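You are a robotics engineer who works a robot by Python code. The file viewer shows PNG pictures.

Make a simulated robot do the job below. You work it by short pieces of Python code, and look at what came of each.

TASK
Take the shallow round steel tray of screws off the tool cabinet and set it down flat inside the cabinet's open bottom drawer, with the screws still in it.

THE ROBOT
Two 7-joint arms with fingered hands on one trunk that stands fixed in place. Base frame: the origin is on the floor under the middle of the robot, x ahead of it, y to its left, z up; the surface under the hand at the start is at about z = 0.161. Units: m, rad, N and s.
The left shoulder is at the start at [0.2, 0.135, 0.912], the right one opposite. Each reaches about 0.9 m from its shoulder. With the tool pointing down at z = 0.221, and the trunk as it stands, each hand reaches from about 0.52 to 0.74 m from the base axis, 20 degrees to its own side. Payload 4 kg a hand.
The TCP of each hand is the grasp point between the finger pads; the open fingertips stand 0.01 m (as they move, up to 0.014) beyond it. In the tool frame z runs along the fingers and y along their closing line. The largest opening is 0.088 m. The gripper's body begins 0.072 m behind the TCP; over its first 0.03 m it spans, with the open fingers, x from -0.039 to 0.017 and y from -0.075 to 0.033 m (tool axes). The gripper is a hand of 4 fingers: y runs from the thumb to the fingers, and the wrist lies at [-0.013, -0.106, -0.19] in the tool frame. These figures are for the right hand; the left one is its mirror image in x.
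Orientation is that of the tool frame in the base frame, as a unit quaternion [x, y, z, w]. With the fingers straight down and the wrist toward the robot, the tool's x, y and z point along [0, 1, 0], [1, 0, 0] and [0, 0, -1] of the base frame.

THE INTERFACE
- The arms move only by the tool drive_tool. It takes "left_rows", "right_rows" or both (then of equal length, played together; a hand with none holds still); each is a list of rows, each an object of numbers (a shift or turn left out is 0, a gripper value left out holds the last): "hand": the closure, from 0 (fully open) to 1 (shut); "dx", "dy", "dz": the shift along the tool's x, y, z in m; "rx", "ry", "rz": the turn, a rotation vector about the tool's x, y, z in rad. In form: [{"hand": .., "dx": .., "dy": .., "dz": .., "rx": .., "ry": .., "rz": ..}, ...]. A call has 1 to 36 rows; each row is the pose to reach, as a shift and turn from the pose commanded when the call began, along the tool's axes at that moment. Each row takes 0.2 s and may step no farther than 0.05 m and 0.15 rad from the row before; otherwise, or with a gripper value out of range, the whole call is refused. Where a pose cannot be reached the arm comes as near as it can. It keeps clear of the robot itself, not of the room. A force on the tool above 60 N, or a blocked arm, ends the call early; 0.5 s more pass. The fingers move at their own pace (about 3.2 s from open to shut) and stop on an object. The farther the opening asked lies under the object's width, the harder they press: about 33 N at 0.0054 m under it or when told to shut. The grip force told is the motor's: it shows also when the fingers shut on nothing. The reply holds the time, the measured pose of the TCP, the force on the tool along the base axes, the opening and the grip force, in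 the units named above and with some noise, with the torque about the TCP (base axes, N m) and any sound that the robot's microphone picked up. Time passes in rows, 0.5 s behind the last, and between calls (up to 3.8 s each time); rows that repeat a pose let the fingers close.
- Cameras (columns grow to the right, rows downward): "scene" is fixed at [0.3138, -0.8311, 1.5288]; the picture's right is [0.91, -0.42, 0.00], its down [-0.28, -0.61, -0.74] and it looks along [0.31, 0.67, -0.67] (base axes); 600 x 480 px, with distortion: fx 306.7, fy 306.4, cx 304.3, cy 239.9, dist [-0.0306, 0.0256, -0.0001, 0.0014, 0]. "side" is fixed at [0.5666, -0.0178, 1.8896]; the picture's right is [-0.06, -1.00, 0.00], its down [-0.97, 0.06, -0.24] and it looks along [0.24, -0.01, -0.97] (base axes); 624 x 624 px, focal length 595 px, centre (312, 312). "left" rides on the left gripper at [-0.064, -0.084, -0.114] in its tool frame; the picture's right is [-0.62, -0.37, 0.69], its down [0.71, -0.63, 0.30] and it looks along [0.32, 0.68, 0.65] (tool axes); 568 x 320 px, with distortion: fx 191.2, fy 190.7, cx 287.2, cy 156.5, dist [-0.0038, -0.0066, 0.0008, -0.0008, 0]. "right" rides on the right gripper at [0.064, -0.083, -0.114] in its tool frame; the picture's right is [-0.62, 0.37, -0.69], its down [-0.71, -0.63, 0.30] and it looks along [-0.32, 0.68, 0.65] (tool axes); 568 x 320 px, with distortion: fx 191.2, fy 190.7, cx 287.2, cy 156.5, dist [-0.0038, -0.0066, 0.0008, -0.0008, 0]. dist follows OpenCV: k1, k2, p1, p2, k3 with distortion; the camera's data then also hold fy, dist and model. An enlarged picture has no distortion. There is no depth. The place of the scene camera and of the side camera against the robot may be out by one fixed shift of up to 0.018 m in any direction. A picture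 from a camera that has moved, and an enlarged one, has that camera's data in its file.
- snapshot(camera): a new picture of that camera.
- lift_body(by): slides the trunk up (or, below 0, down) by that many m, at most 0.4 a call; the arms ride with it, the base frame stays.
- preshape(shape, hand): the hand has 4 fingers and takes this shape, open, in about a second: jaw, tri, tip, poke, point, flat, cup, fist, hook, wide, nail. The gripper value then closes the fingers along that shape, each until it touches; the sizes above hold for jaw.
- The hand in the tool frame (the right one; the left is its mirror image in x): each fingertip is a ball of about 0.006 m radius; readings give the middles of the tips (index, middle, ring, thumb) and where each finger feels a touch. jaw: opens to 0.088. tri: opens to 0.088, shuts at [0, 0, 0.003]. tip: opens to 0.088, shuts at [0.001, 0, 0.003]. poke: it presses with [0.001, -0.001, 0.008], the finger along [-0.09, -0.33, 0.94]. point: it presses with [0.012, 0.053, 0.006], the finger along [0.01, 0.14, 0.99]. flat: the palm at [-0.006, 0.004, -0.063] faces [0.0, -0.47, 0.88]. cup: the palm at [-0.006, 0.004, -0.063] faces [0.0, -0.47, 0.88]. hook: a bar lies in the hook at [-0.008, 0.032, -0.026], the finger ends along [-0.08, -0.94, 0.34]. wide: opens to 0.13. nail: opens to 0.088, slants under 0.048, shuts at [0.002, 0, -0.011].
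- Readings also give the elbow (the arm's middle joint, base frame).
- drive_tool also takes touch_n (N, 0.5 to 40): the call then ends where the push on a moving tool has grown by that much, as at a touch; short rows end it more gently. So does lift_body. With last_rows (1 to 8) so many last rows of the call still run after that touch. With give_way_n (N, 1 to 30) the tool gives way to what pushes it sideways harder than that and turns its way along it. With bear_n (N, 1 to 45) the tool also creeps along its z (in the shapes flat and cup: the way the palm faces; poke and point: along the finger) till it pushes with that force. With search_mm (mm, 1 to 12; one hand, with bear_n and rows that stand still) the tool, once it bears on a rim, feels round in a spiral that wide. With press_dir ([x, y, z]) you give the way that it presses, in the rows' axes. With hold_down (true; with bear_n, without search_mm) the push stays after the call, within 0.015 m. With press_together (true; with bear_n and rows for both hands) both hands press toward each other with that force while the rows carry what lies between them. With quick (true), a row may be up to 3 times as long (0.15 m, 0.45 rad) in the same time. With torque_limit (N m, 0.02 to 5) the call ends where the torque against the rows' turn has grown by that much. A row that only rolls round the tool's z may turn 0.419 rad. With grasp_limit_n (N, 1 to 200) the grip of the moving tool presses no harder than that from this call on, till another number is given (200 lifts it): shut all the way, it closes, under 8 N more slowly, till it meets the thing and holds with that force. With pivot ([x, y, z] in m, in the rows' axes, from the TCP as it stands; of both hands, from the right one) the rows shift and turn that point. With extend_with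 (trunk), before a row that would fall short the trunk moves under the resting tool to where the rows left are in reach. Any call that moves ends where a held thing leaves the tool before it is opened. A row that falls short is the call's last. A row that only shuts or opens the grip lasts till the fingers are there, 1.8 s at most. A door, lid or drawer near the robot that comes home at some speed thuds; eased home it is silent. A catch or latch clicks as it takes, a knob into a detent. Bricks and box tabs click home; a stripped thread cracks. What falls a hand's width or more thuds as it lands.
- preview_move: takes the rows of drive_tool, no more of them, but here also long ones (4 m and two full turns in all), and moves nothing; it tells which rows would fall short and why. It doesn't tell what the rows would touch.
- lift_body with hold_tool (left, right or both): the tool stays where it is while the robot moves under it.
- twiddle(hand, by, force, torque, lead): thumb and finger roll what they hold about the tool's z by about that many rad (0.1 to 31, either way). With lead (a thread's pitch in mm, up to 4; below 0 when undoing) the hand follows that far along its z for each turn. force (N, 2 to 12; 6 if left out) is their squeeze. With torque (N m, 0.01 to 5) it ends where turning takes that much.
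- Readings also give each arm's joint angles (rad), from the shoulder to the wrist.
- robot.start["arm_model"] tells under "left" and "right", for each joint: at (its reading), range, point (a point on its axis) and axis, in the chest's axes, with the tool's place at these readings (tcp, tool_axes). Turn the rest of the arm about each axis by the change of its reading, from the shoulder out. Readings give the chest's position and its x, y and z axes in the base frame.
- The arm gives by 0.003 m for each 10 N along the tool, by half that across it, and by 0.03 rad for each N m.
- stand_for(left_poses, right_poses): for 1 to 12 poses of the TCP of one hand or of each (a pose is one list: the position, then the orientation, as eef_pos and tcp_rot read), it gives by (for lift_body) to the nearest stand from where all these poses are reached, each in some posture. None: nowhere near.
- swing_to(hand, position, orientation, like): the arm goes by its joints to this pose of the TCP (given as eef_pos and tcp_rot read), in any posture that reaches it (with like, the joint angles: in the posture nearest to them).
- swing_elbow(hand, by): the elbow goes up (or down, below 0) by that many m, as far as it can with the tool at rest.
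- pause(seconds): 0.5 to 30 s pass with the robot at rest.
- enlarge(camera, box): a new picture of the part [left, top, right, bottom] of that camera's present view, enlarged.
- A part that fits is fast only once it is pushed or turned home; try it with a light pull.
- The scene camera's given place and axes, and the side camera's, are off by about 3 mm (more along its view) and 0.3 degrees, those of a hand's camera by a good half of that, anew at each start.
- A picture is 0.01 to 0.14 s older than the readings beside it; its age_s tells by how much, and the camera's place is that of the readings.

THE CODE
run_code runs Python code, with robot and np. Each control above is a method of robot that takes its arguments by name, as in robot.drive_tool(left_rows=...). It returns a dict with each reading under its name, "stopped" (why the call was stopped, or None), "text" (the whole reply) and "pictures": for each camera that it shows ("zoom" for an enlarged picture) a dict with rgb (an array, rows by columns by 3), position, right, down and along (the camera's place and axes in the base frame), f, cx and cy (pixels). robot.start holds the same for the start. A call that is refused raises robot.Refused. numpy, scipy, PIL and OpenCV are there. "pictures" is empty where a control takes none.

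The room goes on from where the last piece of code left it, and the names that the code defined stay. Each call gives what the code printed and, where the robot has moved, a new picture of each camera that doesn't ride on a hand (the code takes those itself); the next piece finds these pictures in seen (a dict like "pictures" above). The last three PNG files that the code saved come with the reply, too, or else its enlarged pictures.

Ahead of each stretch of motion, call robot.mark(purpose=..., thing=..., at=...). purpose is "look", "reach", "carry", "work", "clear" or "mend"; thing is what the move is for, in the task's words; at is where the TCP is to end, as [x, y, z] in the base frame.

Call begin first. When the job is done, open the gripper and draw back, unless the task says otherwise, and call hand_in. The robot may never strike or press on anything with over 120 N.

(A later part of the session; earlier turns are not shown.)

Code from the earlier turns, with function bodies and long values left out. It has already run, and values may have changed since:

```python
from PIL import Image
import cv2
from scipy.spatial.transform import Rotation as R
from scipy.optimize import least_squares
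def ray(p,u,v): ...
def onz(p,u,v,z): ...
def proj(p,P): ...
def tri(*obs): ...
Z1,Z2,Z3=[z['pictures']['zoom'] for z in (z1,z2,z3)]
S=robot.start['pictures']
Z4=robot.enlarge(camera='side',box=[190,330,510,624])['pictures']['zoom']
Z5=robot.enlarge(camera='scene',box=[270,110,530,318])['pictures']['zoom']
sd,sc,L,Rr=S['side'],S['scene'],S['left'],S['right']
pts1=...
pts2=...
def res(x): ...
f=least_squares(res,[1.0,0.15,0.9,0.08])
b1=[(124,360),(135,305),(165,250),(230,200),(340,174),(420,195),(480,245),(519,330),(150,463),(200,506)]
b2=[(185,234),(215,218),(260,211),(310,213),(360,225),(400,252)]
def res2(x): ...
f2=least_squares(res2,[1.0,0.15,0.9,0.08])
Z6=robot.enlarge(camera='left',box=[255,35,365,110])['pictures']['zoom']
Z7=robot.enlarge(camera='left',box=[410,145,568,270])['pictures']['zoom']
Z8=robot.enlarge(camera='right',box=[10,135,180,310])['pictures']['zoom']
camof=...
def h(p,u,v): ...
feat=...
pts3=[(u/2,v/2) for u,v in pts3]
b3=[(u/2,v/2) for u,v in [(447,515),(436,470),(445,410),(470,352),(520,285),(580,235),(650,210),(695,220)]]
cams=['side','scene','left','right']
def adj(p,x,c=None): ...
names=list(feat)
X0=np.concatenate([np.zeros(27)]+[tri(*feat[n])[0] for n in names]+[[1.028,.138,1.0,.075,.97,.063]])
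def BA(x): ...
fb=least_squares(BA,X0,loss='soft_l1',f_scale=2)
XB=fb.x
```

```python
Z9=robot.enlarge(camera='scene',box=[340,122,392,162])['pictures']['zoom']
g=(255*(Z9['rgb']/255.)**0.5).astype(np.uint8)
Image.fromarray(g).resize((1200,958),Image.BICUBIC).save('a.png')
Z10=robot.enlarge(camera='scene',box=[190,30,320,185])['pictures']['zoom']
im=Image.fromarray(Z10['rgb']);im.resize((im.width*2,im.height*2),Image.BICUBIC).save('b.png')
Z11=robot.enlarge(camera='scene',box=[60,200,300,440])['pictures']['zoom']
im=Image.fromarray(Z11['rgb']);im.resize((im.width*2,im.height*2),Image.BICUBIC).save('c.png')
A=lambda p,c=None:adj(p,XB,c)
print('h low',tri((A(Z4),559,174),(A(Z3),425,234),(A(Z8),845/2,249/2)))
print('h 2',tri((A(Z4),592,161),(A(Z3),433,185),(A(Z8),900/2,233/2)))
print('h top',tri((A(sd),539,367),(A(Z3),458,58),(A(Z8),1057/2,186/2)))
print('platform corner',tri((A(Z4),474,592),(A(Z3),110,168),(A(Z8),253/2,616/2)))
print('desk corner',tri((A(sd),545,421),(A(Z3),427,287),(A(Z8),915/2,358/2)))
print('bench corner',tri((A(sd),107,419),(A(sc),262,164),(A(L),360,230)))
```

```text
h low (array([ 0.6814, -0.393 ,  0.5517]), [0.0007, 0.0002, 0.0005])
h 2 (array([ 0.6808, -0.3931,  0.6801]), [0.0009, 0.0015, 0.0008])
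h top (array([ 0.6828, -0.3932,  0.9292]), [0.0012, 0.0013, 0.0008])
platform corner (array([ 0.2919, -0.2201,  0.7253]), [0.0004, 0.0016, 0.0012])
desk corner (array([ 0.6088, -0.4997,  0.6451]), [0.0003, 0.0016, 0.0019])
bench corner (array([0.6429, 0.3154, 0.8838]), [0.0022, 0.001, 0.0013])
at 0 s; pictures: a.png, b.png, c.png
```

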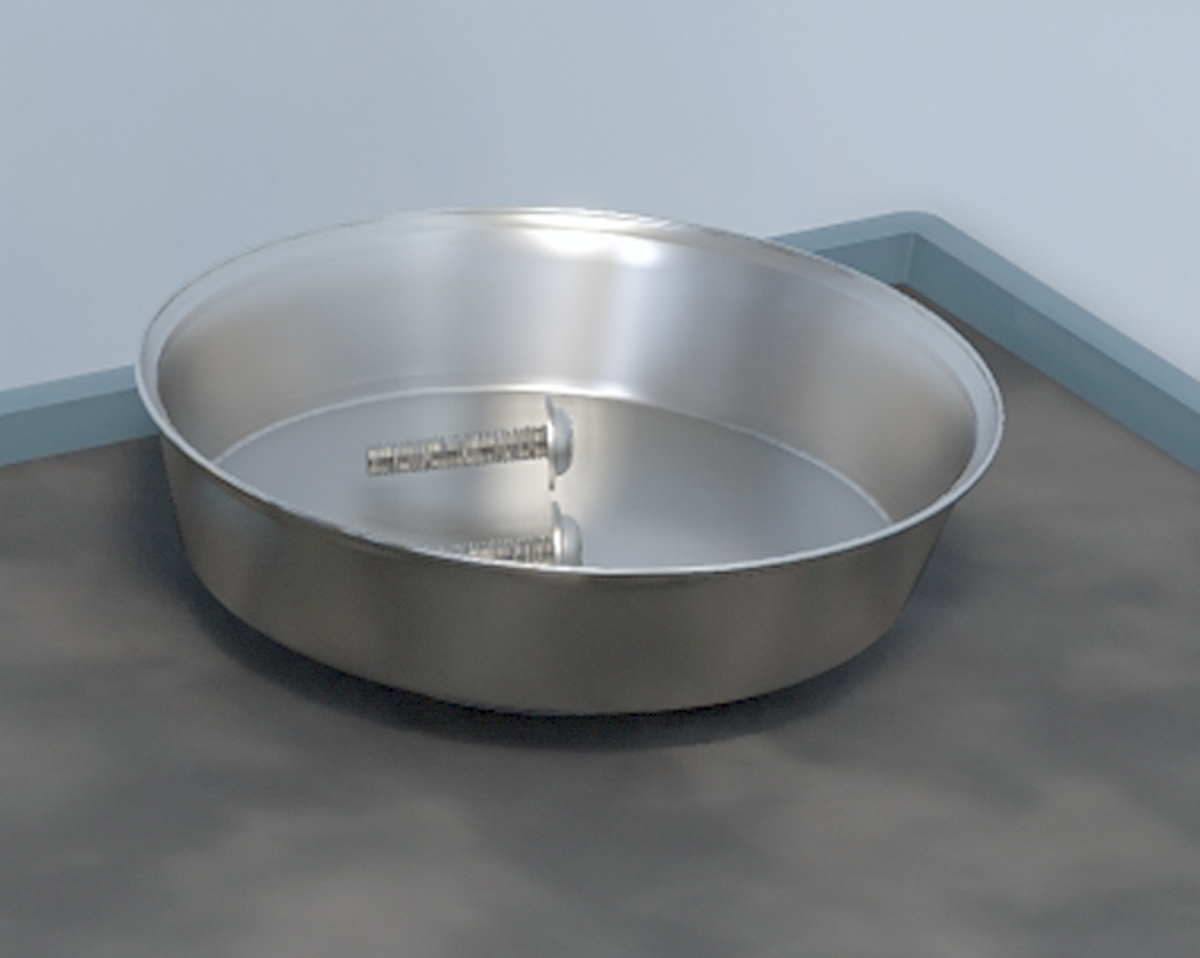

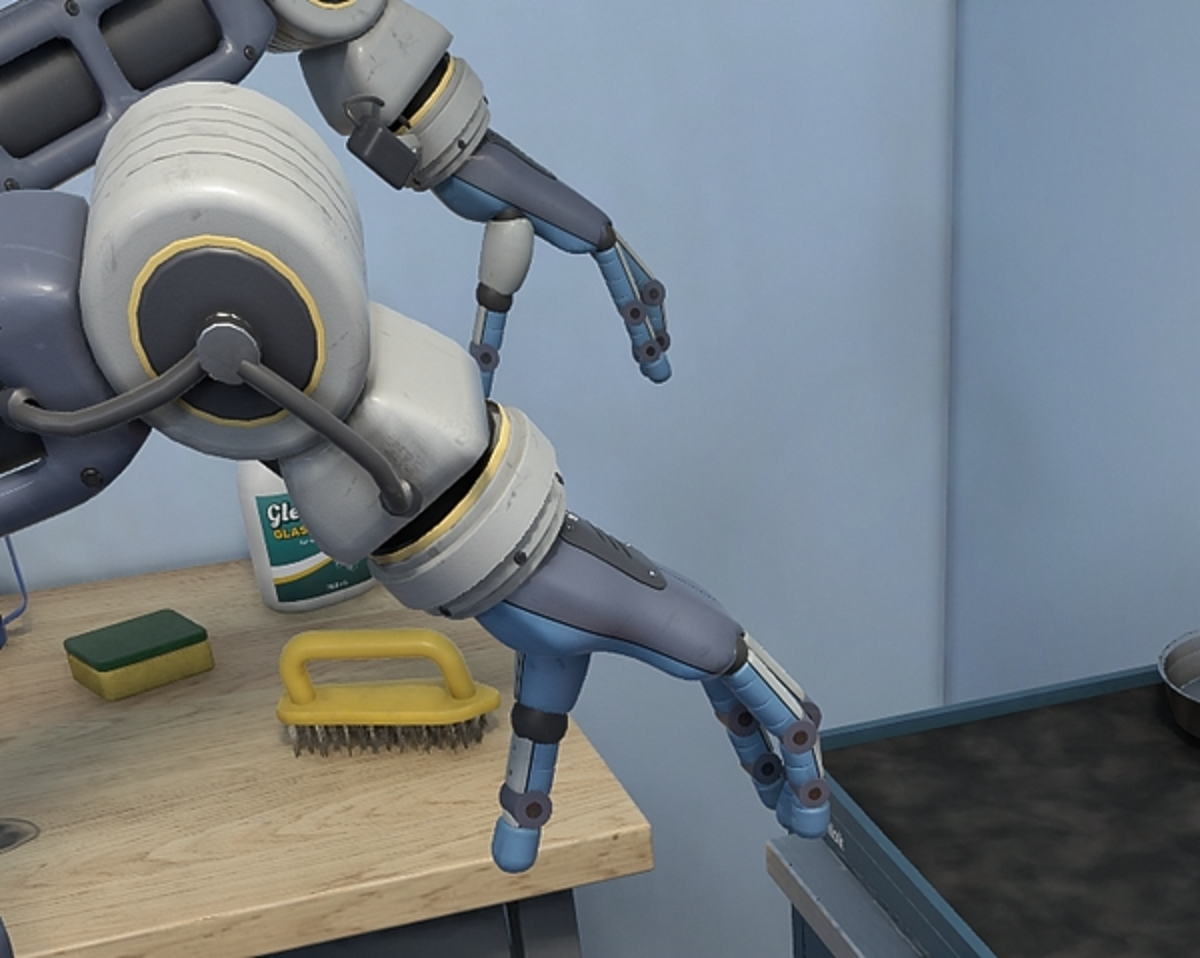

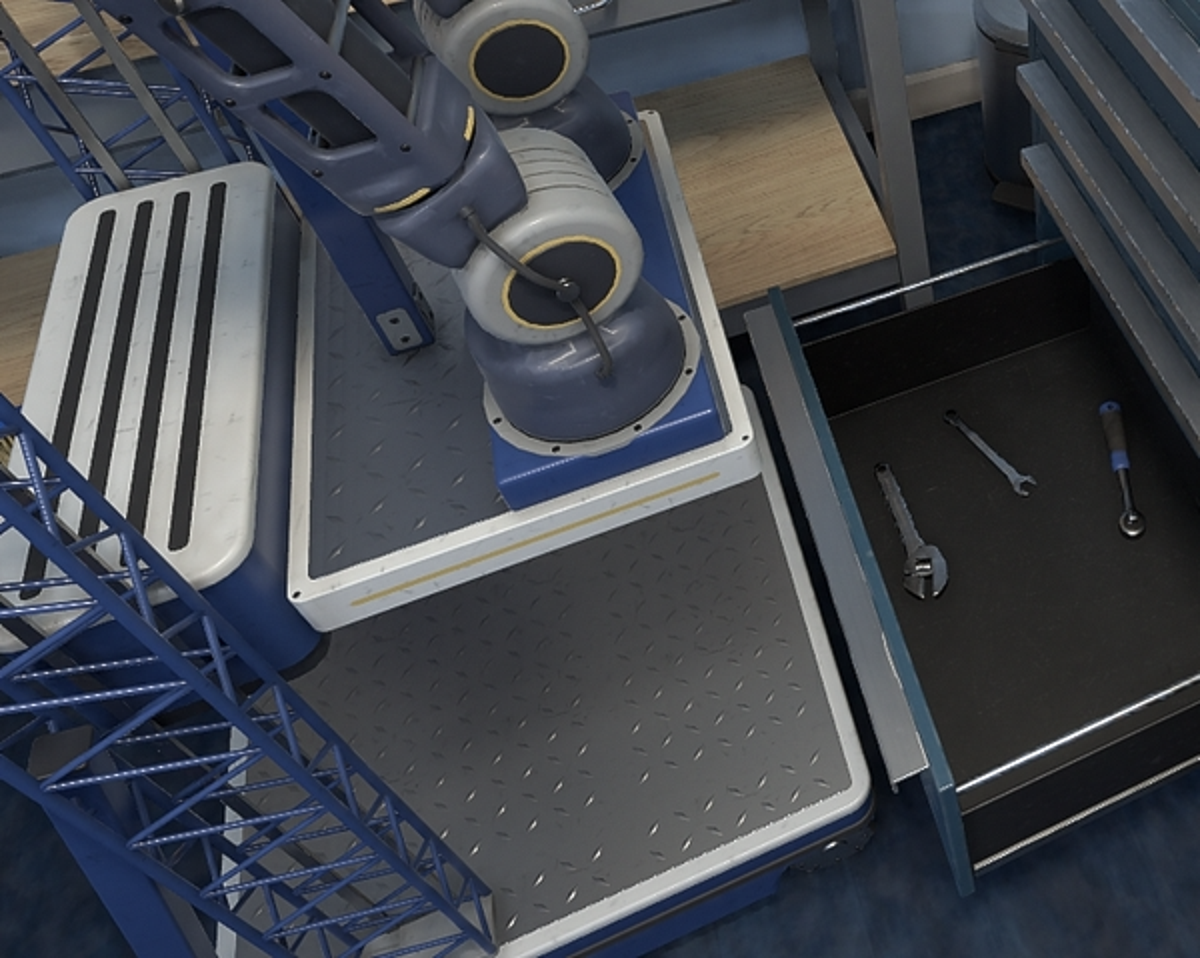

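```python
q9=A(Z9,'scene')
top=onz(q9,915/2,234/2,0.973);print(top)
for z in (0.966,0.964,0.962,0.96):print(z,2*proj(q9,[top[0],top[1],z]))
C=XB[-6:-4].copy()
for z in (0.974,0.972,0.97,0.968,0.964):
    print(z,[round(float(np.linalg.norm(onz(q9,u/2,v/2,z)[:2]-C)),4) for u,v in [(195,582),(300,660),(450,705),(600,715),(750,695),(870,645),(897,622)]])
AM=robot.start['arm_model']
def fk(side,q,chest):
    m=AM[side];Rm=np.eye(3);t=np.zeros(3);pts=[];axs=[]
    for i in range(7):
        p=np.array(m['point'][i]);a=np.array(m['axis'][i]);a=a/np.linalg.norm(a)
        pts.append(Rm@p+t+chest);axs.append(Rm@a)
        Ri=R.from_rotvec(a*(q[i]-m['at'][i])).as_matrix()
        t=t+Rm@(p-Ri@p);Rm=Rm@Ri
    return Rm@np.array(m['tcp'])+t+chest,Rm@np.array(m['tool_axes']).T,np.array(pts),np.array(axs)
R0=np.array([[0,1,0],[1,0,0],[0,0,-1.]]).T
def ori(yaw,tilt):
    return R.from_euler('z',yaw,degrees=True).as_matrix()@R.from_euler('y',-tilt,degrees=True).as_matrix()@R0
def ik(side,P,Rt,q0,chest,w=0.003):
    lo,hi=np.array(AM[side]['range']).T
    def r(q):
        p,Rm,_,_=fk(side,q,chest)
        return np.r_[p-P,0.3*R.from_matrix(Rm@Rt.T).as_rotvec(),w*(q-q0)]
    f=least_squares(r,np.clip(q0,lo+1e-3,hi-1e-3),bounds=(lo,hi))
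    return f.x,np.linalg.norm(f.fun[:6])
def sim(side,way,n=8):
    q=np.array(robot.start[side+'_joint angles'])
    for a,b in zip(way[:-1],way[1:]):
        a=np.array(a);b=np.array(b)
        for k,s in enumerate(np.linspace(0,1,n+1)[1:]):
            w=a+(b-a)*s;ch=np.array([0.2,0,0.911+w[5]])
            q,e=ik(side,w[:3],ori(w[3],w[4]),q,ch)
            if k in(n//2-1,n-1):
                _,_,pts,_=fk(side,q,ch)
                print(w.round(2),'err %.4f'%e,q.round(2),'elb',pts[3].round(2),'fa',pts[4].round(2),'wr',pts[5].round(2))
np.set_printoptions(suppress=True,linewidth=200)
print('left');sim('left',[[.597,.225,1.21,0,0,0],[.94,.137,1.05,0,20,0],[.958,.137,.987,0,20,0],[.95,.137,1.05,0,20,0],[.52,-.1,1.05,-60,20,0],[.52,-.15,.7,-70,20,-.1],[.52,-.18,.19,-70,20,-.25]])
print('right');sim('right',[[.482,-.2475,1.197,0,0,0],[.94,.11,1.05,18,20,0],[.96,.116,.987,18,20,0],[.95,.11,1.05,18,20,0],[.52,-.2,1.05,-40,20,0],[.52,-.2,.7,-65,20,-.1],[.52,-.2,.19,-65,20,-.25]])
```

```text
[1.16268202 0.22205931 0.973     ]
0.966 [[908.71293486 270.36505428]]
0.964 [[906.96340382 280.52835798]]
0.962 [[905.21735366 290.67144069]]
0.96 [[903.474774   300.79436271]]
0.974 [0.0663, 0.068, 0.0686, 0.0672, 0.0651, 0.0644, 0.0646]
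0.972 [0.0647, 0.0647, 0.0646, 0.0632, 0.0618, 0.0627, 0.0636]
0.97 [0.0633, 0.0615, 0.0605, 0.0591, 0.0586, 0.0613, 0.0629]
0.968 [0.0623, 0.0584, 0.0565, 0.0551, 0.0556, 0.0601, 0.0625]
0.964 [0.061, 0.0527, 0.0484, 0.0471, 0.05, 0.0587, 0.0626]
left
[ 0.77  0.18  1.13  0.   10.    0.  ] err 0.0000 [ 0.07  0.23 -0.08  1.32  0.17  0.79 -0.21] elb [0.32 0.15 1.25] fa [0.42 0.16 1.29] wr [0.63 0.19 1.3 ]
[ 0.94  0.14  1.05  0.   20.    0.  ] err 0.0000 [-0.02  0.68 -0.1   0.93  0.16  0.54 -0.11] elb [0.46 0.13 1.17] fa [0.56 0.14 1.2 ] wr [0.78 0.15 1.19]
[ 0.95  0.14  1.02  0.   20.    0.  ] err 0.0000 [-0.02  0.72 -0.09  0.97  0.16  0.47 -0.12] elb [0.46 0.13 1.16] fa [0.57 0.14 1.18] wr [0.78 0.15 1.16]
[ 0.96  0.14  0.99  0.   20.    0.  ] err 0.0000 [-0.01  0.76 -0.08  0.99  0.17  0.4  -0.13] elb [0.47 0.13 1.15] fa [0.58 0.14 1.17] wr [0.79 0.15 1.13]
[ 0.95  0.14  1.02  0.   20.    0.  ] err 0.0000 [-0.02  0.74 -0.09  0.93  0.16  0.48 -0.12] elb [0.47 0.13 1.15] fa [0.57 0.14 1.18] wr [0.79 0.15 1.16]
[ 0.95  0.14  1.05  0.   20.    0.  ] err 0.0000 [-0.02  0.73 -0.1   0.85  0.16  0.58 -0.11] elb [0.47 0.13 1.16] fa [0.57 0.14 1.19] wr [0.79 0.15 1.19]
[  0.74   0.02   1.05 -30.    20.     0.  ] err 0.0001 [ 0.45  0.16  0.58  1.77  0.77  0.41 -1.03] elb [0.29 0.16 1.26] fa [0.4  0.14 1.26] wr [0.6  0.11 1.19]
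[  0.52  -0.1    1.05 -60.    20.     0.  ] err 0.0000 [ 0.35 -0.28  0.54  2.17  1.26  0.85 -1.54] elb [0.14 0.09 1.27] fa [0.25 0.07 1.27] wr [0.45 0.05 1.19]
[  0.52  -0.12   0.88 -65.    20.    -0.05] err 0.0000 [ 0.27 -0.01  0.65  2.38  1.68  0.62 -2.18] elb [0.23 0.12 1.22] fa [0.32 0.08 1.17] wr [0.46 0.03 1.02]
[  0.52  -0.15   0.7  -70.    20.    -0.1 ] err 0.0000 [ 0.03  0.43  0.52  2.44  2.23  0.62 -3.  ] elb [0.38 0.12 1.13] fa [0.43 0.08 1.04] wr [0.48 0.01 0.84]
[  0.52  -0.16   0.44 -70.    20.    -0.18] err 0.0000 [-0.79  1.02 -0.33  2.31  2.45  1.29 -3.  ] elb [ 0.44 -0.09  0.9 ] fa [ 0.47 -0.08  0.79] wr [ 0.48 -0.01  0.59]
[  0.52  -0.18   0.19 -70.    20.    -0.25] err 0.0000 [-0.83  1.55 -0.29  1.9   2.65  1.39 -3.  ] elb [ 0.45 -0.13  0.64] fa [ 0.48 -0.11  0.53] wr [ 0.48 -0.02  0.33]
right
[ 0.71 -0.07  1.12  9.   10.    0.  ] err 0.0000 [-0.36  0.06 -0.29  1.55  0.12  0.71 -0.14] elb [ 0.26 -0.12  1.27] fa [ 0.36 -0.12  1.3 ] wr [ 0.58 -0.1   1.29]
[ 0.94  0.11  1.05 18.   20.    0.  ] err 0.0002 [-0.35  0.91 -0.19  0.51  0.22  0.74 -0.09] elb [ 0.49 -0.04  1.1 ] fa [ 0.58 -0.01  1.16] wr [0.79 0.05 1.19]
[ 0.95  0.11  1.02 18.   20.    0.  ] err 0.0000 [-0.35  0.93 -0.18  0.56  0.23  0.66 -0.1 ] elb [ 0.49 -0.03  1.1 ] fa [ 0.59 -0.    1.14] wr [0.8  0.05 1.16]
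[ 0.96  0.12  0.99 18.   20.    0.  ] err 0.0000 [-0.35  0.97 -0.17  0.58  0.23  0.61 -0.11] elb [ 0.5  -0.03  1.08] fa [ 0.6  -0.    1.12] wr [0.81 0.05 1.13]
[ 0.96  0.11  1.02 18.   20.    0.  ] err 0.0000 [-0.34  0.98 -0.18  0.47  0.23  0.71 -0.09] elb [ 0.5  -0.03  1.08] fa [ 0.59 -0.    1.13] wr [0.8  0.05 1.16]
[ 0.95  0.11  1.05 18.   20.    0.  ] err 0.0013 [-0.32  1.05 -0.19  0.22  0.22  0.88 -0.05] elb [ 0.51 -0.04  1.06] fa [ 0.6  -0.01  1.13] wr [0.8  0.05 1.19]
[  0.74  -0.04   1.05 -11.    20.     0.  ] err 0.0001 [-1.37  0.28 -1.3   1.81 -0.24  0.32  0.6 ] elb [ 0.26 -0.03  1.25] fa [ 0.36 -0.02  1.26] wr [ 0.57 -0.03  1.19]
[  0.52  -0.2    1.05 -40.    20.     0.  ] err 0.0000 [-1.03 -0.58 -0.51  2.33 -1.31  1.27  1.65] elb [ 0.13 -0.29  1.23] fa [ 0.22 -0.23  1.24] wr [ 0.39 -0.1   1.19]
[  0.52  -0.2    0.88 -52.5   20.    -0.05] err 0.0000 [-1.02 -0.24 -0.66  2.56 -1.43  1.09  2.23] elb [ 0.19 -0.2   1.22] fa [ 0.28 -0.15  1.17] wr [ 0.41 -0.08  1.02]
[  0.52  -0.2    0.7  -65.    20.    -0.1 ] err 0.0103 [-0.9   0.38 -0.65  2.57 -1.44  0.76  2.78] elb [ 0.32 -0.02  1.13] fa [ 0.38 -0.02  1.05] wr [ 0.45 -0.05  0.84]
[  0.52  -0.2    0.44 -65.    20.    -0.18] err 0.0000 [-1.38  1.63 -1.    2.48 -0.9  -0.29  2.94] elb [0.3  0.21 0.7 ] fa [0.36 0.14 0.65] wr [ 0.44 -0.06  0.59]
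[  0.52  -0.2    0.19 -65.    20.    -0.25] err 0.0000 [-1.31  1.92 -0.68  2.06 -0.61 -0.07  3.  ] elb [0.31 0.18 0.51] fa [0.36 0.12 0.44] wr [ 0.44 -0.06  0.33]
at 0 s; pictures: none, as the robot has not moved
```

```python
last=robot.start
def cur():
    return np.array(last['left_eef_pos']),R.from_quat(last['left_tcp_rot']).as_matrix()
def mkrows(ws,hand=None,base=None):
    p0,Rc=base or cur();rows=[]
    for i,w in enumerate(ws):
        d=Rc.T@(np.array(w[:3])-p0);rv=R.from_matrix(Rc.T@ori(w[3],w[4])).as_rotvec()
        r=dict(zip(('dx','dy','dz','rx','ry','rz'),map(float,np.r_[d,rv])))
        if hand is not None:r['hand']=float(hand[i] if np.ndim(hand) else hand)
        rows.append(r)
    return rows
ws=[[.936,.131,1.04,0,22],[.957,.131,.985,0,22],[.95,.131,1.04,0,22],[.55,-.05,1.04,-30,22],[.52,-.15,.9,-42,22],[.52,-.18,.7,-50,22],[.54,-.19,.5,-75,22],[.548,-.19,.39,-75,22]]
pv=robot.preview_move(left_rows=mkrows(ws));print({k:v for k,v in pv.items() if k!='pictures'})
print(robot.stand_for(left_poses=[[.548,-.19,.185]+list(R.from_matrix(ori(-75,22)).as_quat())]))
print(onz(A(Z1),340,462,0.977),onz(A(Z1),384,372,0.982))
```

```text
{'stopped': None, 'text': 'every row is in reach\nleft fingertips at the last pose, as now bent (base frame): [[0.556, -0.235, 0.406], [0.57, -0.232, 0.406], [0.583, -0.228, 0.409], [0.537, -0.144, 0.37]]', 'every row is in reach': '', 'left fingertips at the last pose, as now bent (base frame)': [[0.556, -0.235, 0.406], [0.57, -0.232, 0.406], [0.583, -0.228, 0.409], [0.537, -0.144, 0.37]]}
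{'stopped': None, 'text': 'by: -0.2', 'by': -0.2, 'pictures': {}}
[0.98545228 0.13099976 0.977     ] [1.01308635 0.11580875 0.982     ]
at 0 s; pictures: scene, side
```

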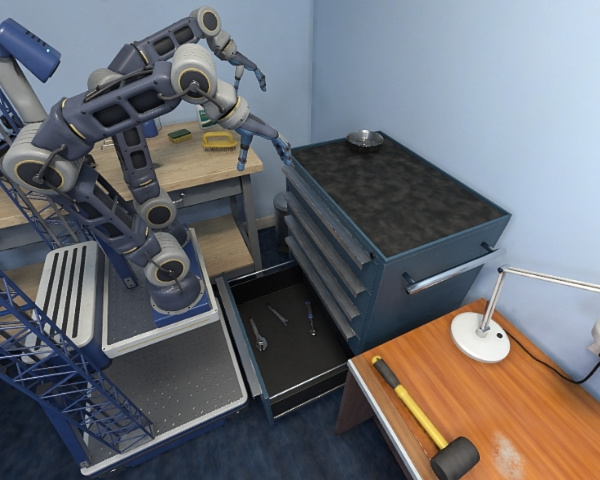

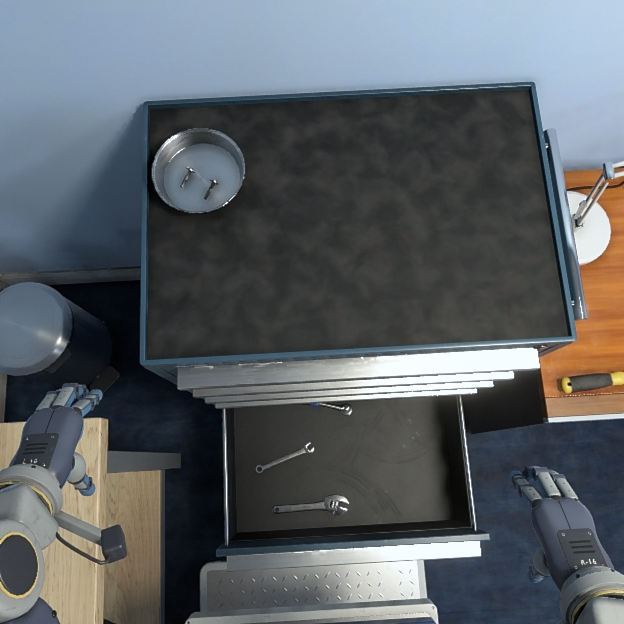

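```python
from scipy.interpolate import PchipInterpolator
def path(keys,n,ease=True):
    keys=np.array(keys,float)
    d=np.r_[0,np.cumsum(np.linalg.norm(np.diff(keys[:,:3],axis=0),axis=1)+1e-3*np.abs(np.diff(keys[:,3:5],axis=0)).sum(1)*0.5)]
    t=np.linspace(0,1,n+1)[1:]
    s=(1-np.cos(np.pi*t))/2 if ease else t
    return PchipInterpolator(d/d[-1],keys)(s)
def show(r):
    print('\n'.join(l for l in r['text'].split('\n') if not l.startswith(('right_','chest axes'))))
ws=path([[.5974,.225,1.2097,0,0],[.80,.16,1.15,0,14],[.90,.133,1.09,0,21],[.937,.131,1.035,0,22]],16)
robot.mark(purpose='reach',thing='steel tray of screws',at=[.957,.131,.985])
last=robot.drive_tool(left_rows=mkrows(ws,hand=np.minimum(0.66,np.arange(1,17)*0.055)))
show(last)
H1=robot.snapshot(camera='left')['pictures']['left']
def circ(c,r,z,n=72):
    a=np.linspace(0,2*np.pi,n,endpoint=False);return np.c_[c[0]+r*np.cos(a),c[1]+r*np.sin(a),np.full(n,z)]
def over(p,Ps,name,k=2,gamma=1):
    im=np.array(Image.fromarray((255*(p['rgb']/255.)**gamma).astype(np.uint8)).resize((p['rgb'].shape[1]*k,p['rgb'].shape[0]*k),Image.BICUBIC))
    if Ps is not None:
        for u,v in proj(p,Ps):cv2.circle(im,(int(round(u*k)),int(round(v*k))),1,(255,0,0),-1)
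    Image.fromarray(im).save(name)
def tips():
    p,Rc=cur();return p+np.array(last['left_fingertips'])@Rc.T
Ps=np.vstack([circ(C,.0751,1.0027),circ(C,.0634,.9737),tips()])
over(H1,Ps,'a.png')
Z12=A(robot.enlarge(camera='scene',box=[315,100,395,164])['pictures']['zoom'],'scene');over(Z12,Ps,'b.png')
Z13=A(robot.enlarge(camera='side',box=[120,120,270,270])['pictures']['zoom'],'side');over(Z13,Ps,'c.png')
```

```text
time_s: 4.5
left_eef_pos: [0.9369, 0.1313, 1.035]
left_tcp_rot: [0.695, 0.694, 0.136, 0.133]
left_wrist_force: [0.0, -0.6, 1.1]
left_moment: [-0.02, 0.0, 0.03]
left_finger_gap: 0.0295
left_grasp_force: 0.1
left_shape: jaw
left_fingertips: [[-0.0054, 0.0212, 0.0028], [0.0089, 0.0215, 0.0027], [0.0231, 0.021, -0.0003], [-0.0005, -0.0209, 0.0026]]
left_joint angles: [-0.01, 0.635, -0.052, 1.072, 0.108, 0.407, -0.093]
left_elbow: [0.4443, 0.1356, 1.1771]
left joints allow a turn about the tool's z of: [0.873, -1.047]
trunk travel left (down, up): [-0.367, 0.403]
chest position: [0.2005, -0.0004, 0.911]
at 4 s; pictures: scene, side, a.png, b.png, c.png
```

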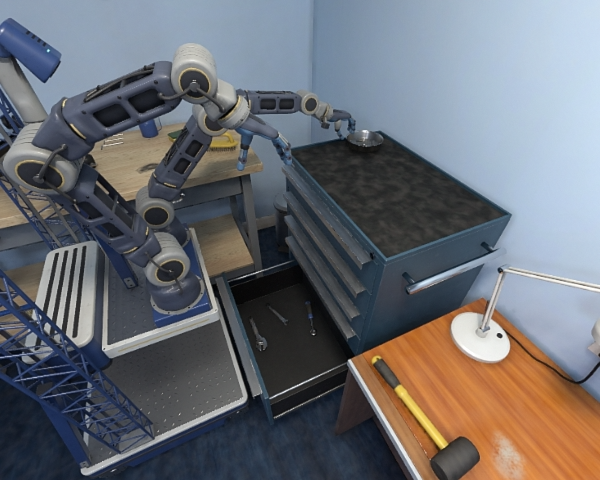

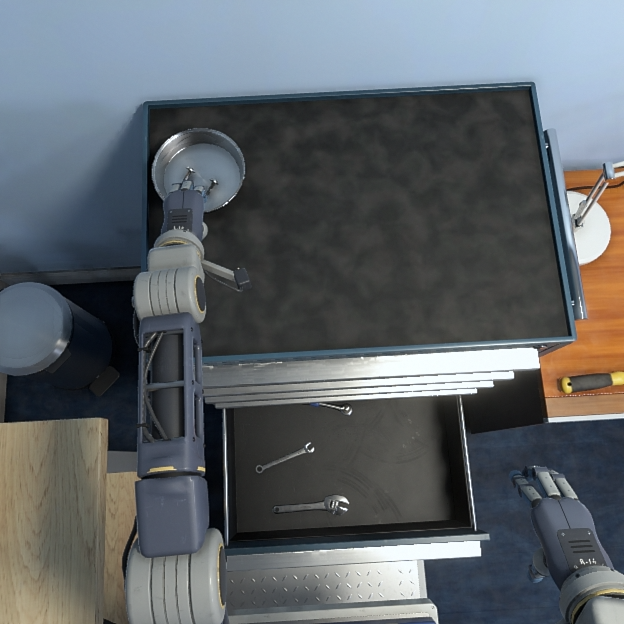

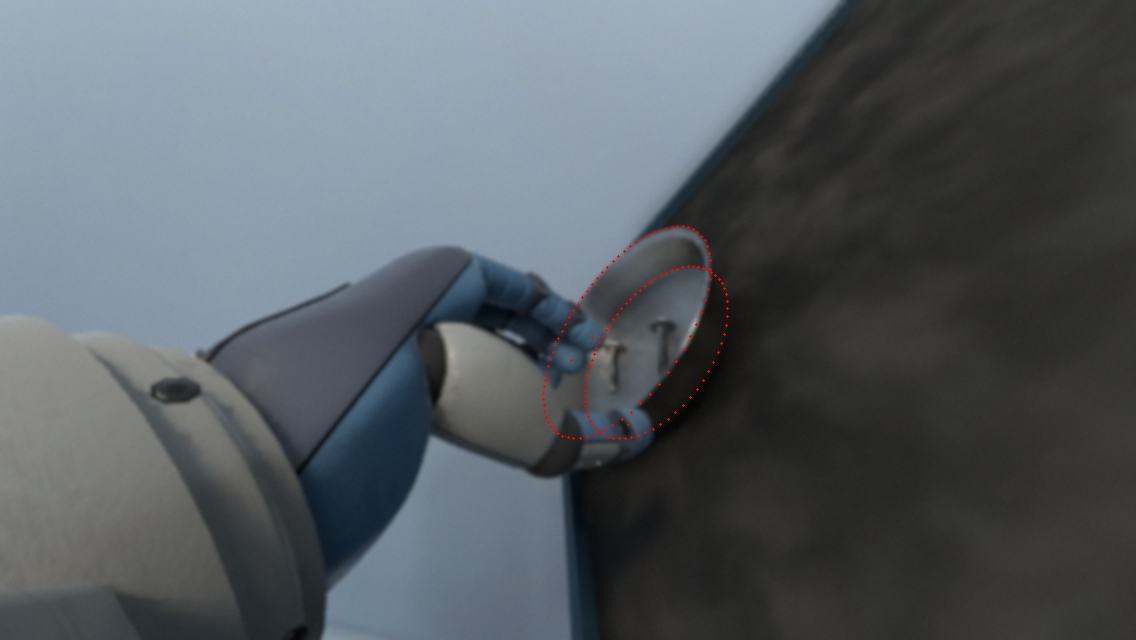

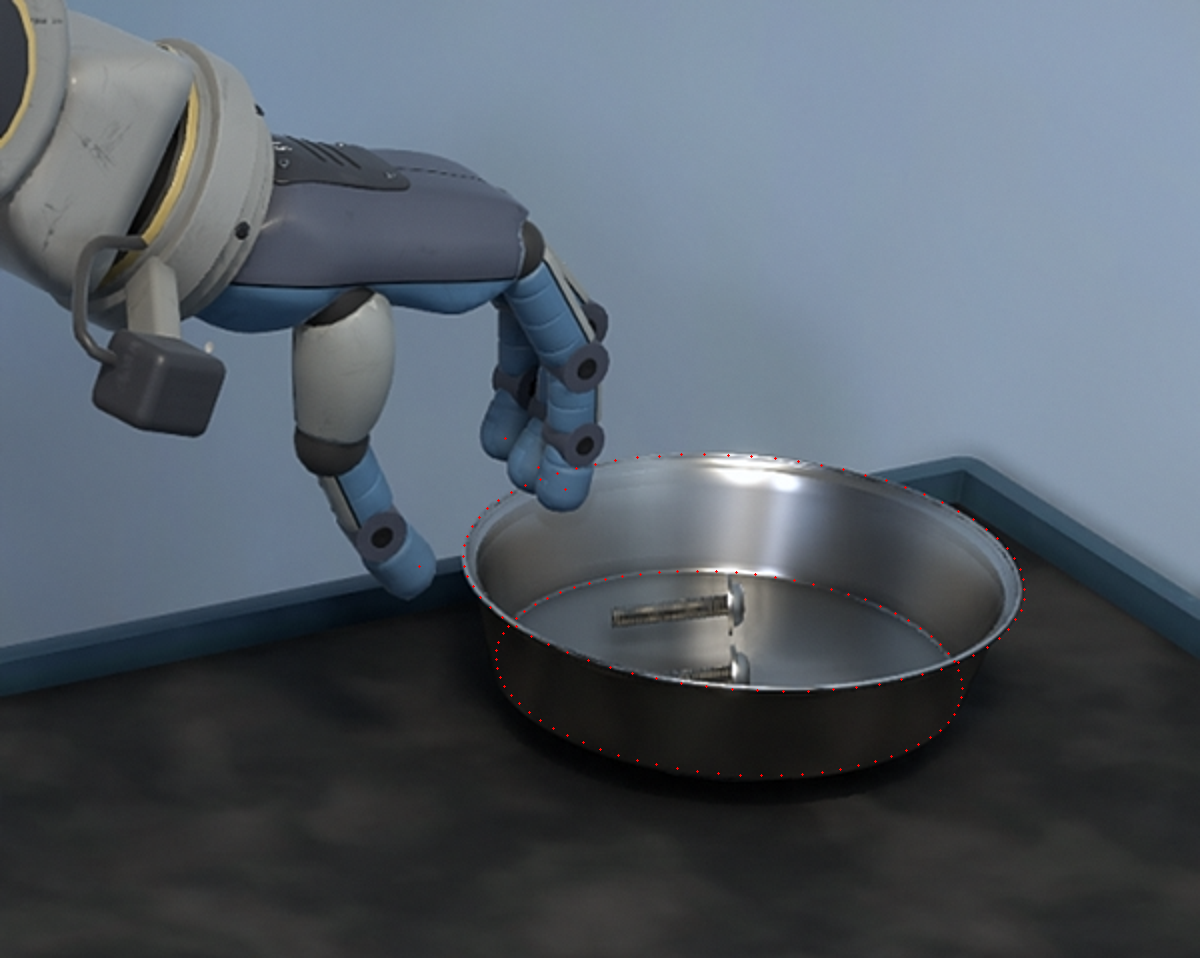

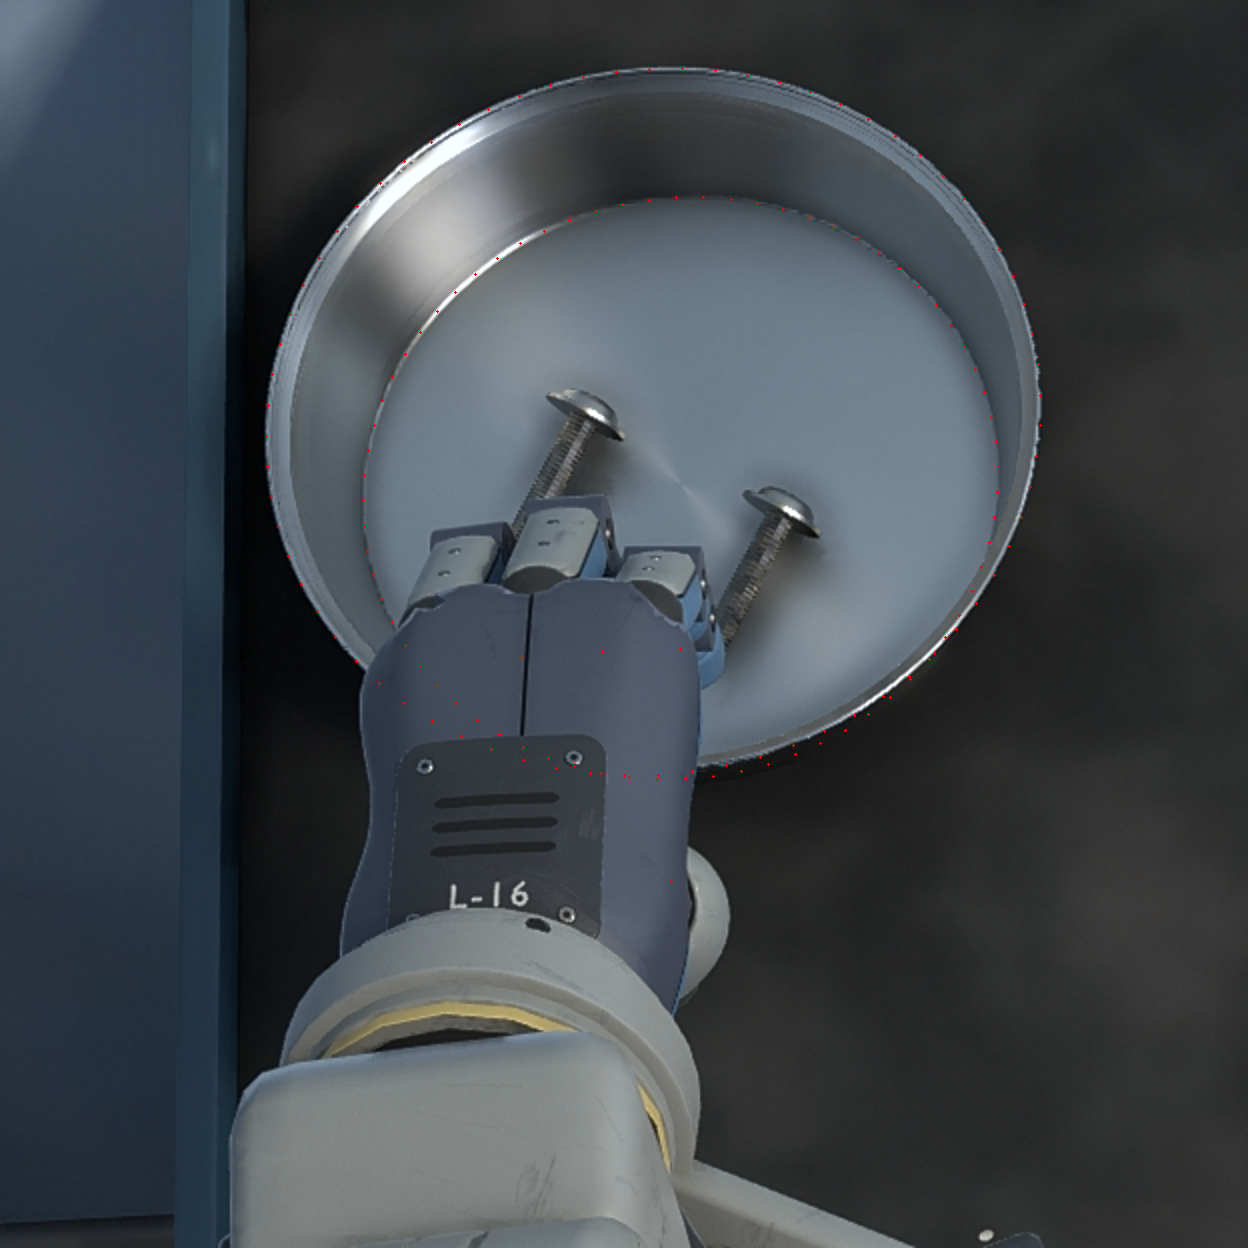

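```python
ws=path([[.937,.131,1.035,0,22],[.9575,.131,.985,0,22]],7)
last=robot.drive_tool(left_rows=mkrows(ws),touch_n=5)
show(last)
if not last['stopped']:
    last=robot.drive_tool(left_rows=[{'hand':1.0}]*3)
    show(last)
Z12=A(robot.enlarge(camera='scene',box=[315,100,395,164])['pictures']['zoom'],'scene');over(Z12,Ps[:-4],'b.png')
over(robot.enlarge(camera='left',box=[230,80,420,260])['pictures']['zoom'],Ps[:-4],'a.png',gamma=.7)
```

```text
time_s: 7.2
left_eef_pos: [0.9556, 0.1332, 0.9859]
left_tcp_rot: [0.694, 0.693, 0.136, 0.136]
left_wrist_force: [1.3, -0.4, -1.0]
left_moment: [-0.01, 0.01, 0.01]
left_finger_gap: 0.0295
left_grasp_force: 0.1
left_shape: jaw
left_fingertips: [[-0.0054, 0.0212, 0.0028], [0.0089, 0.0215, 0.0027], [0.0231, 0.021, -0.0003], [-0.0005, -0.0209, 0.0026]]
left_joint angles: [0.0, 0.719, -0.033, 1.079, 0.115, 0.309, -0.105]
left_elbow: [0.4656, 0.1324, 1.1589]
left joints allow a turn about the tool's z of: [0.873, -1.047]
trunk travel left (down, up): [-0.367, 0.403]
chest position: [0.2005, -0.0004, 0.911]
time_s: 9.3
left_eef_pos: [0.9556, 0.1334, 0.9858]
left_tcp_rot: [0.695, 0.693, 0.137, 0.136]
left_wrist_force: [0.1, 1.5, 0.2]
left_mean force: [0.84, 0.03, 0.32]
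left_moment: [0.01, 0.0, -0.02]
left_finger_gap: 0.0007
left_grasp_force: 33.0
left_shape: jaw
left_fingertips: [[-0.0044, 0.0067, 0.0031], [0.0054, 0.0077, 0.0017], [0.0234, 0.0092, -0.0003], [-0.0003, -0.0024, 0.0022]]
left_touch: [[-0.0051, 0.0042, 0.0031], [0.0043, 0.0041, 0.0017], [0.0228, 0.0047, -0.0014], [-0.0024, 0.0002, 0.0019]]
left_joint angles: [0.003, 0.719, -0.03, 1.08, 0.115, 0.307, -0.108]
left_elbow: [0.4641, 0.1379, 1.1572]
left joints allow a turn about the tool's z of: [0.873, -1.047]
trunk travel left (down, up): [-0.367, 0.403]
chest position: [0.2005, -0.0004, 0.911]
at 9 s; pictures: scene, side, b.png, a.png
```

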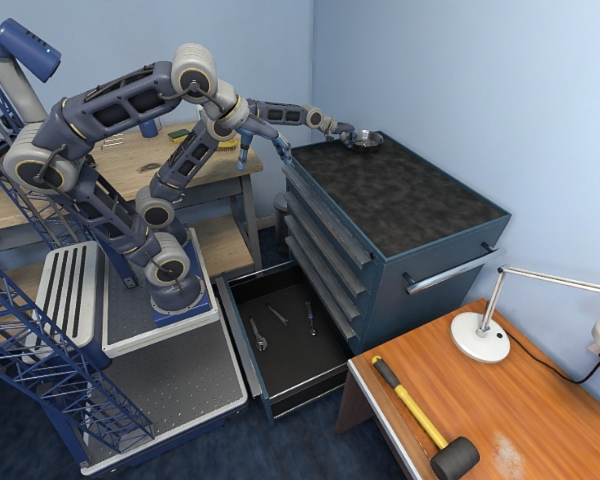

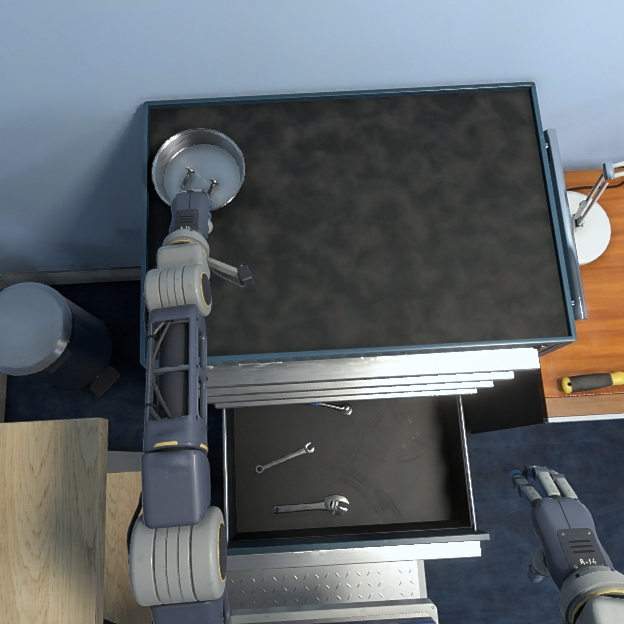

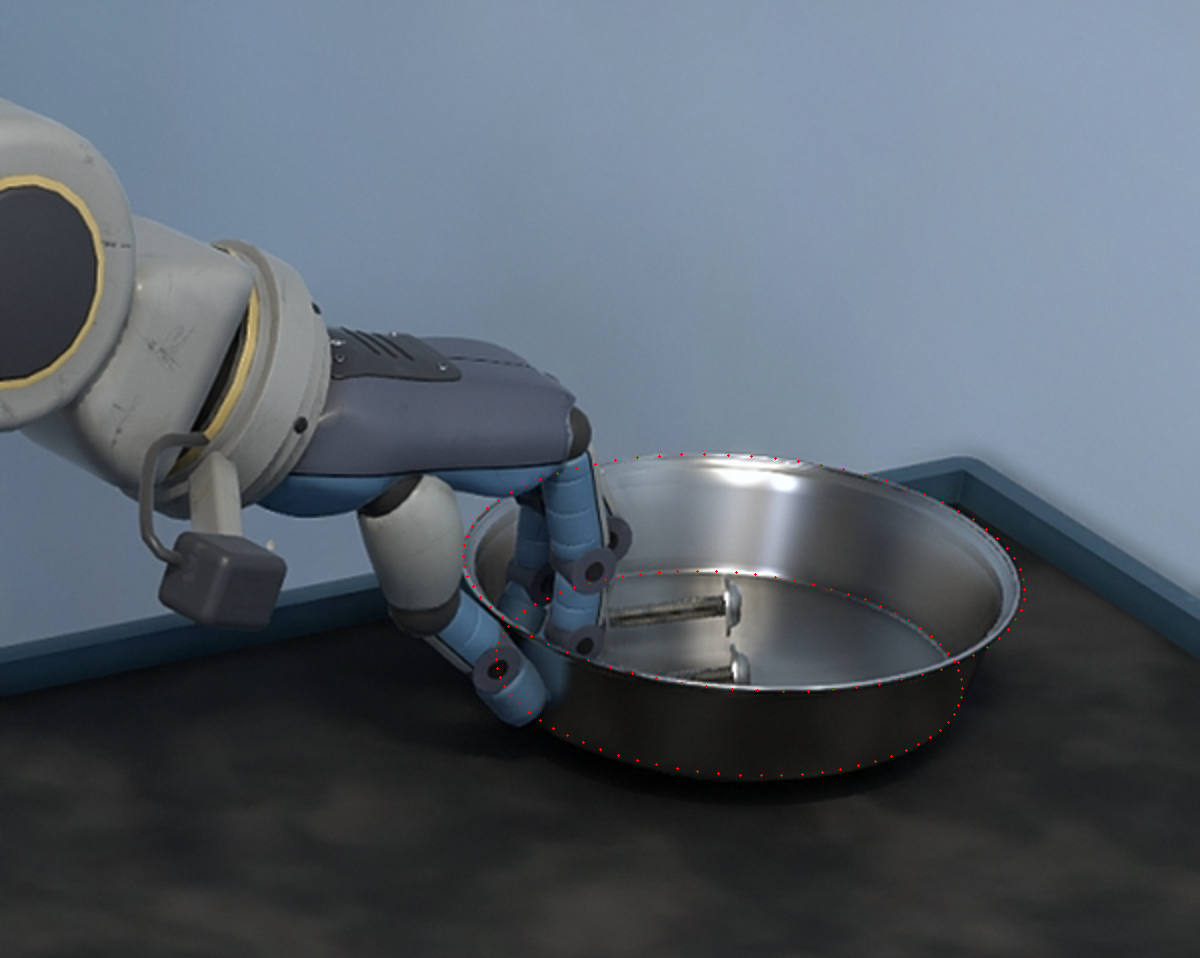

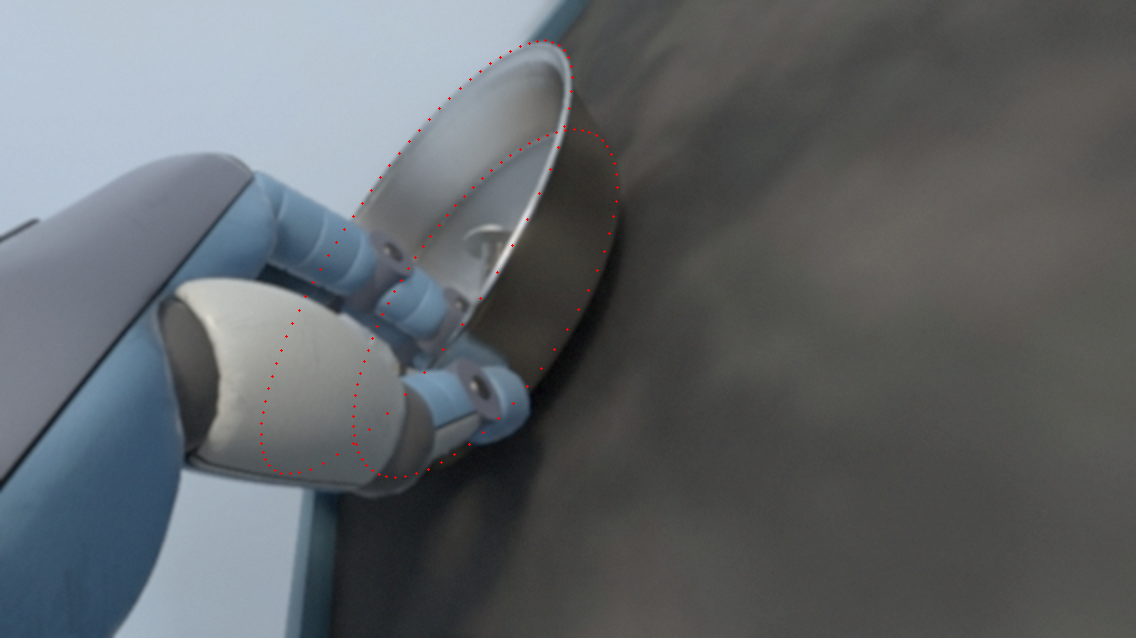

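```python
pg,Rg=cur()
TrayT=(Ps[:-4]-pg)@Rg
def trayP():
    p,Rc=cur();return p+TrayT@Rc.T
robot.mark(purpose='carry',thing='steel tray of screws',at=[.548,-.19,.185])
ws=path([list(pg)+[0,22.2],[pg[0]-.002,pg[1],pg[2]+.02,0,22.2],[pg[0]-.015,pg[1]-.004,pg[2]+.05,0,22.2]],9)
last=robot.drive_tool(left_rows=mkrows(ws))
show(last)
Z12=A(robot.enlarge(camera='scene',box=[315,100,395,164])['pictures']['zoom'],'scene');over(Z12,trayP(),'b.png')
ZH=robot.enlarge(camera='left',box=[230,80,420,260])['pictures']['zoom'];over(ZH,trayP(),'a.png',gamma=.7)
```

```text
time_s: 11.4
left_eef_pos: [0.9421, 0.1289, 1.0359]
left_tcp_rot: [0.692, 0.697, 0.133, 0.137]
left_wrist_force: [0.1, 0.1, -2.5]
left_moment: [-0.11, 0.17, 0.01]
left_finger_gap: 0.0001
left_grasp_force: 32.8
left_shape: jaw
left_fingertips: [[-0.0041, 0.0072, 0.0051], [0.0085, 0.0051, 0.0019], [0.0236, 0.0034, -0.0014], [-0.0068, -0.0007, 0.0012]]
left_touch: [[-0.0059, 0.0057, 0.0026], [0.0066, 0.0015, 0.0017], [0.0207, -0.0006, -0.0022], [-0.0041, 0.0024, 0.0014]]
left_joint angles: [-0.021, 0.658, -0.063, 1.035, 0.106, 0.421, -0.07]
left_elbow: [0.4488, 0.1315, 1.1741]
left joints allow a turn about the tool's z of: [0.873, -1.047]
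trunk travel left (down, up): [-0.367, 0.403]
chest position: [0.2006, -0.0004, 0.911]
at 11 s; pictures: scene, side, b.png, a.png
```

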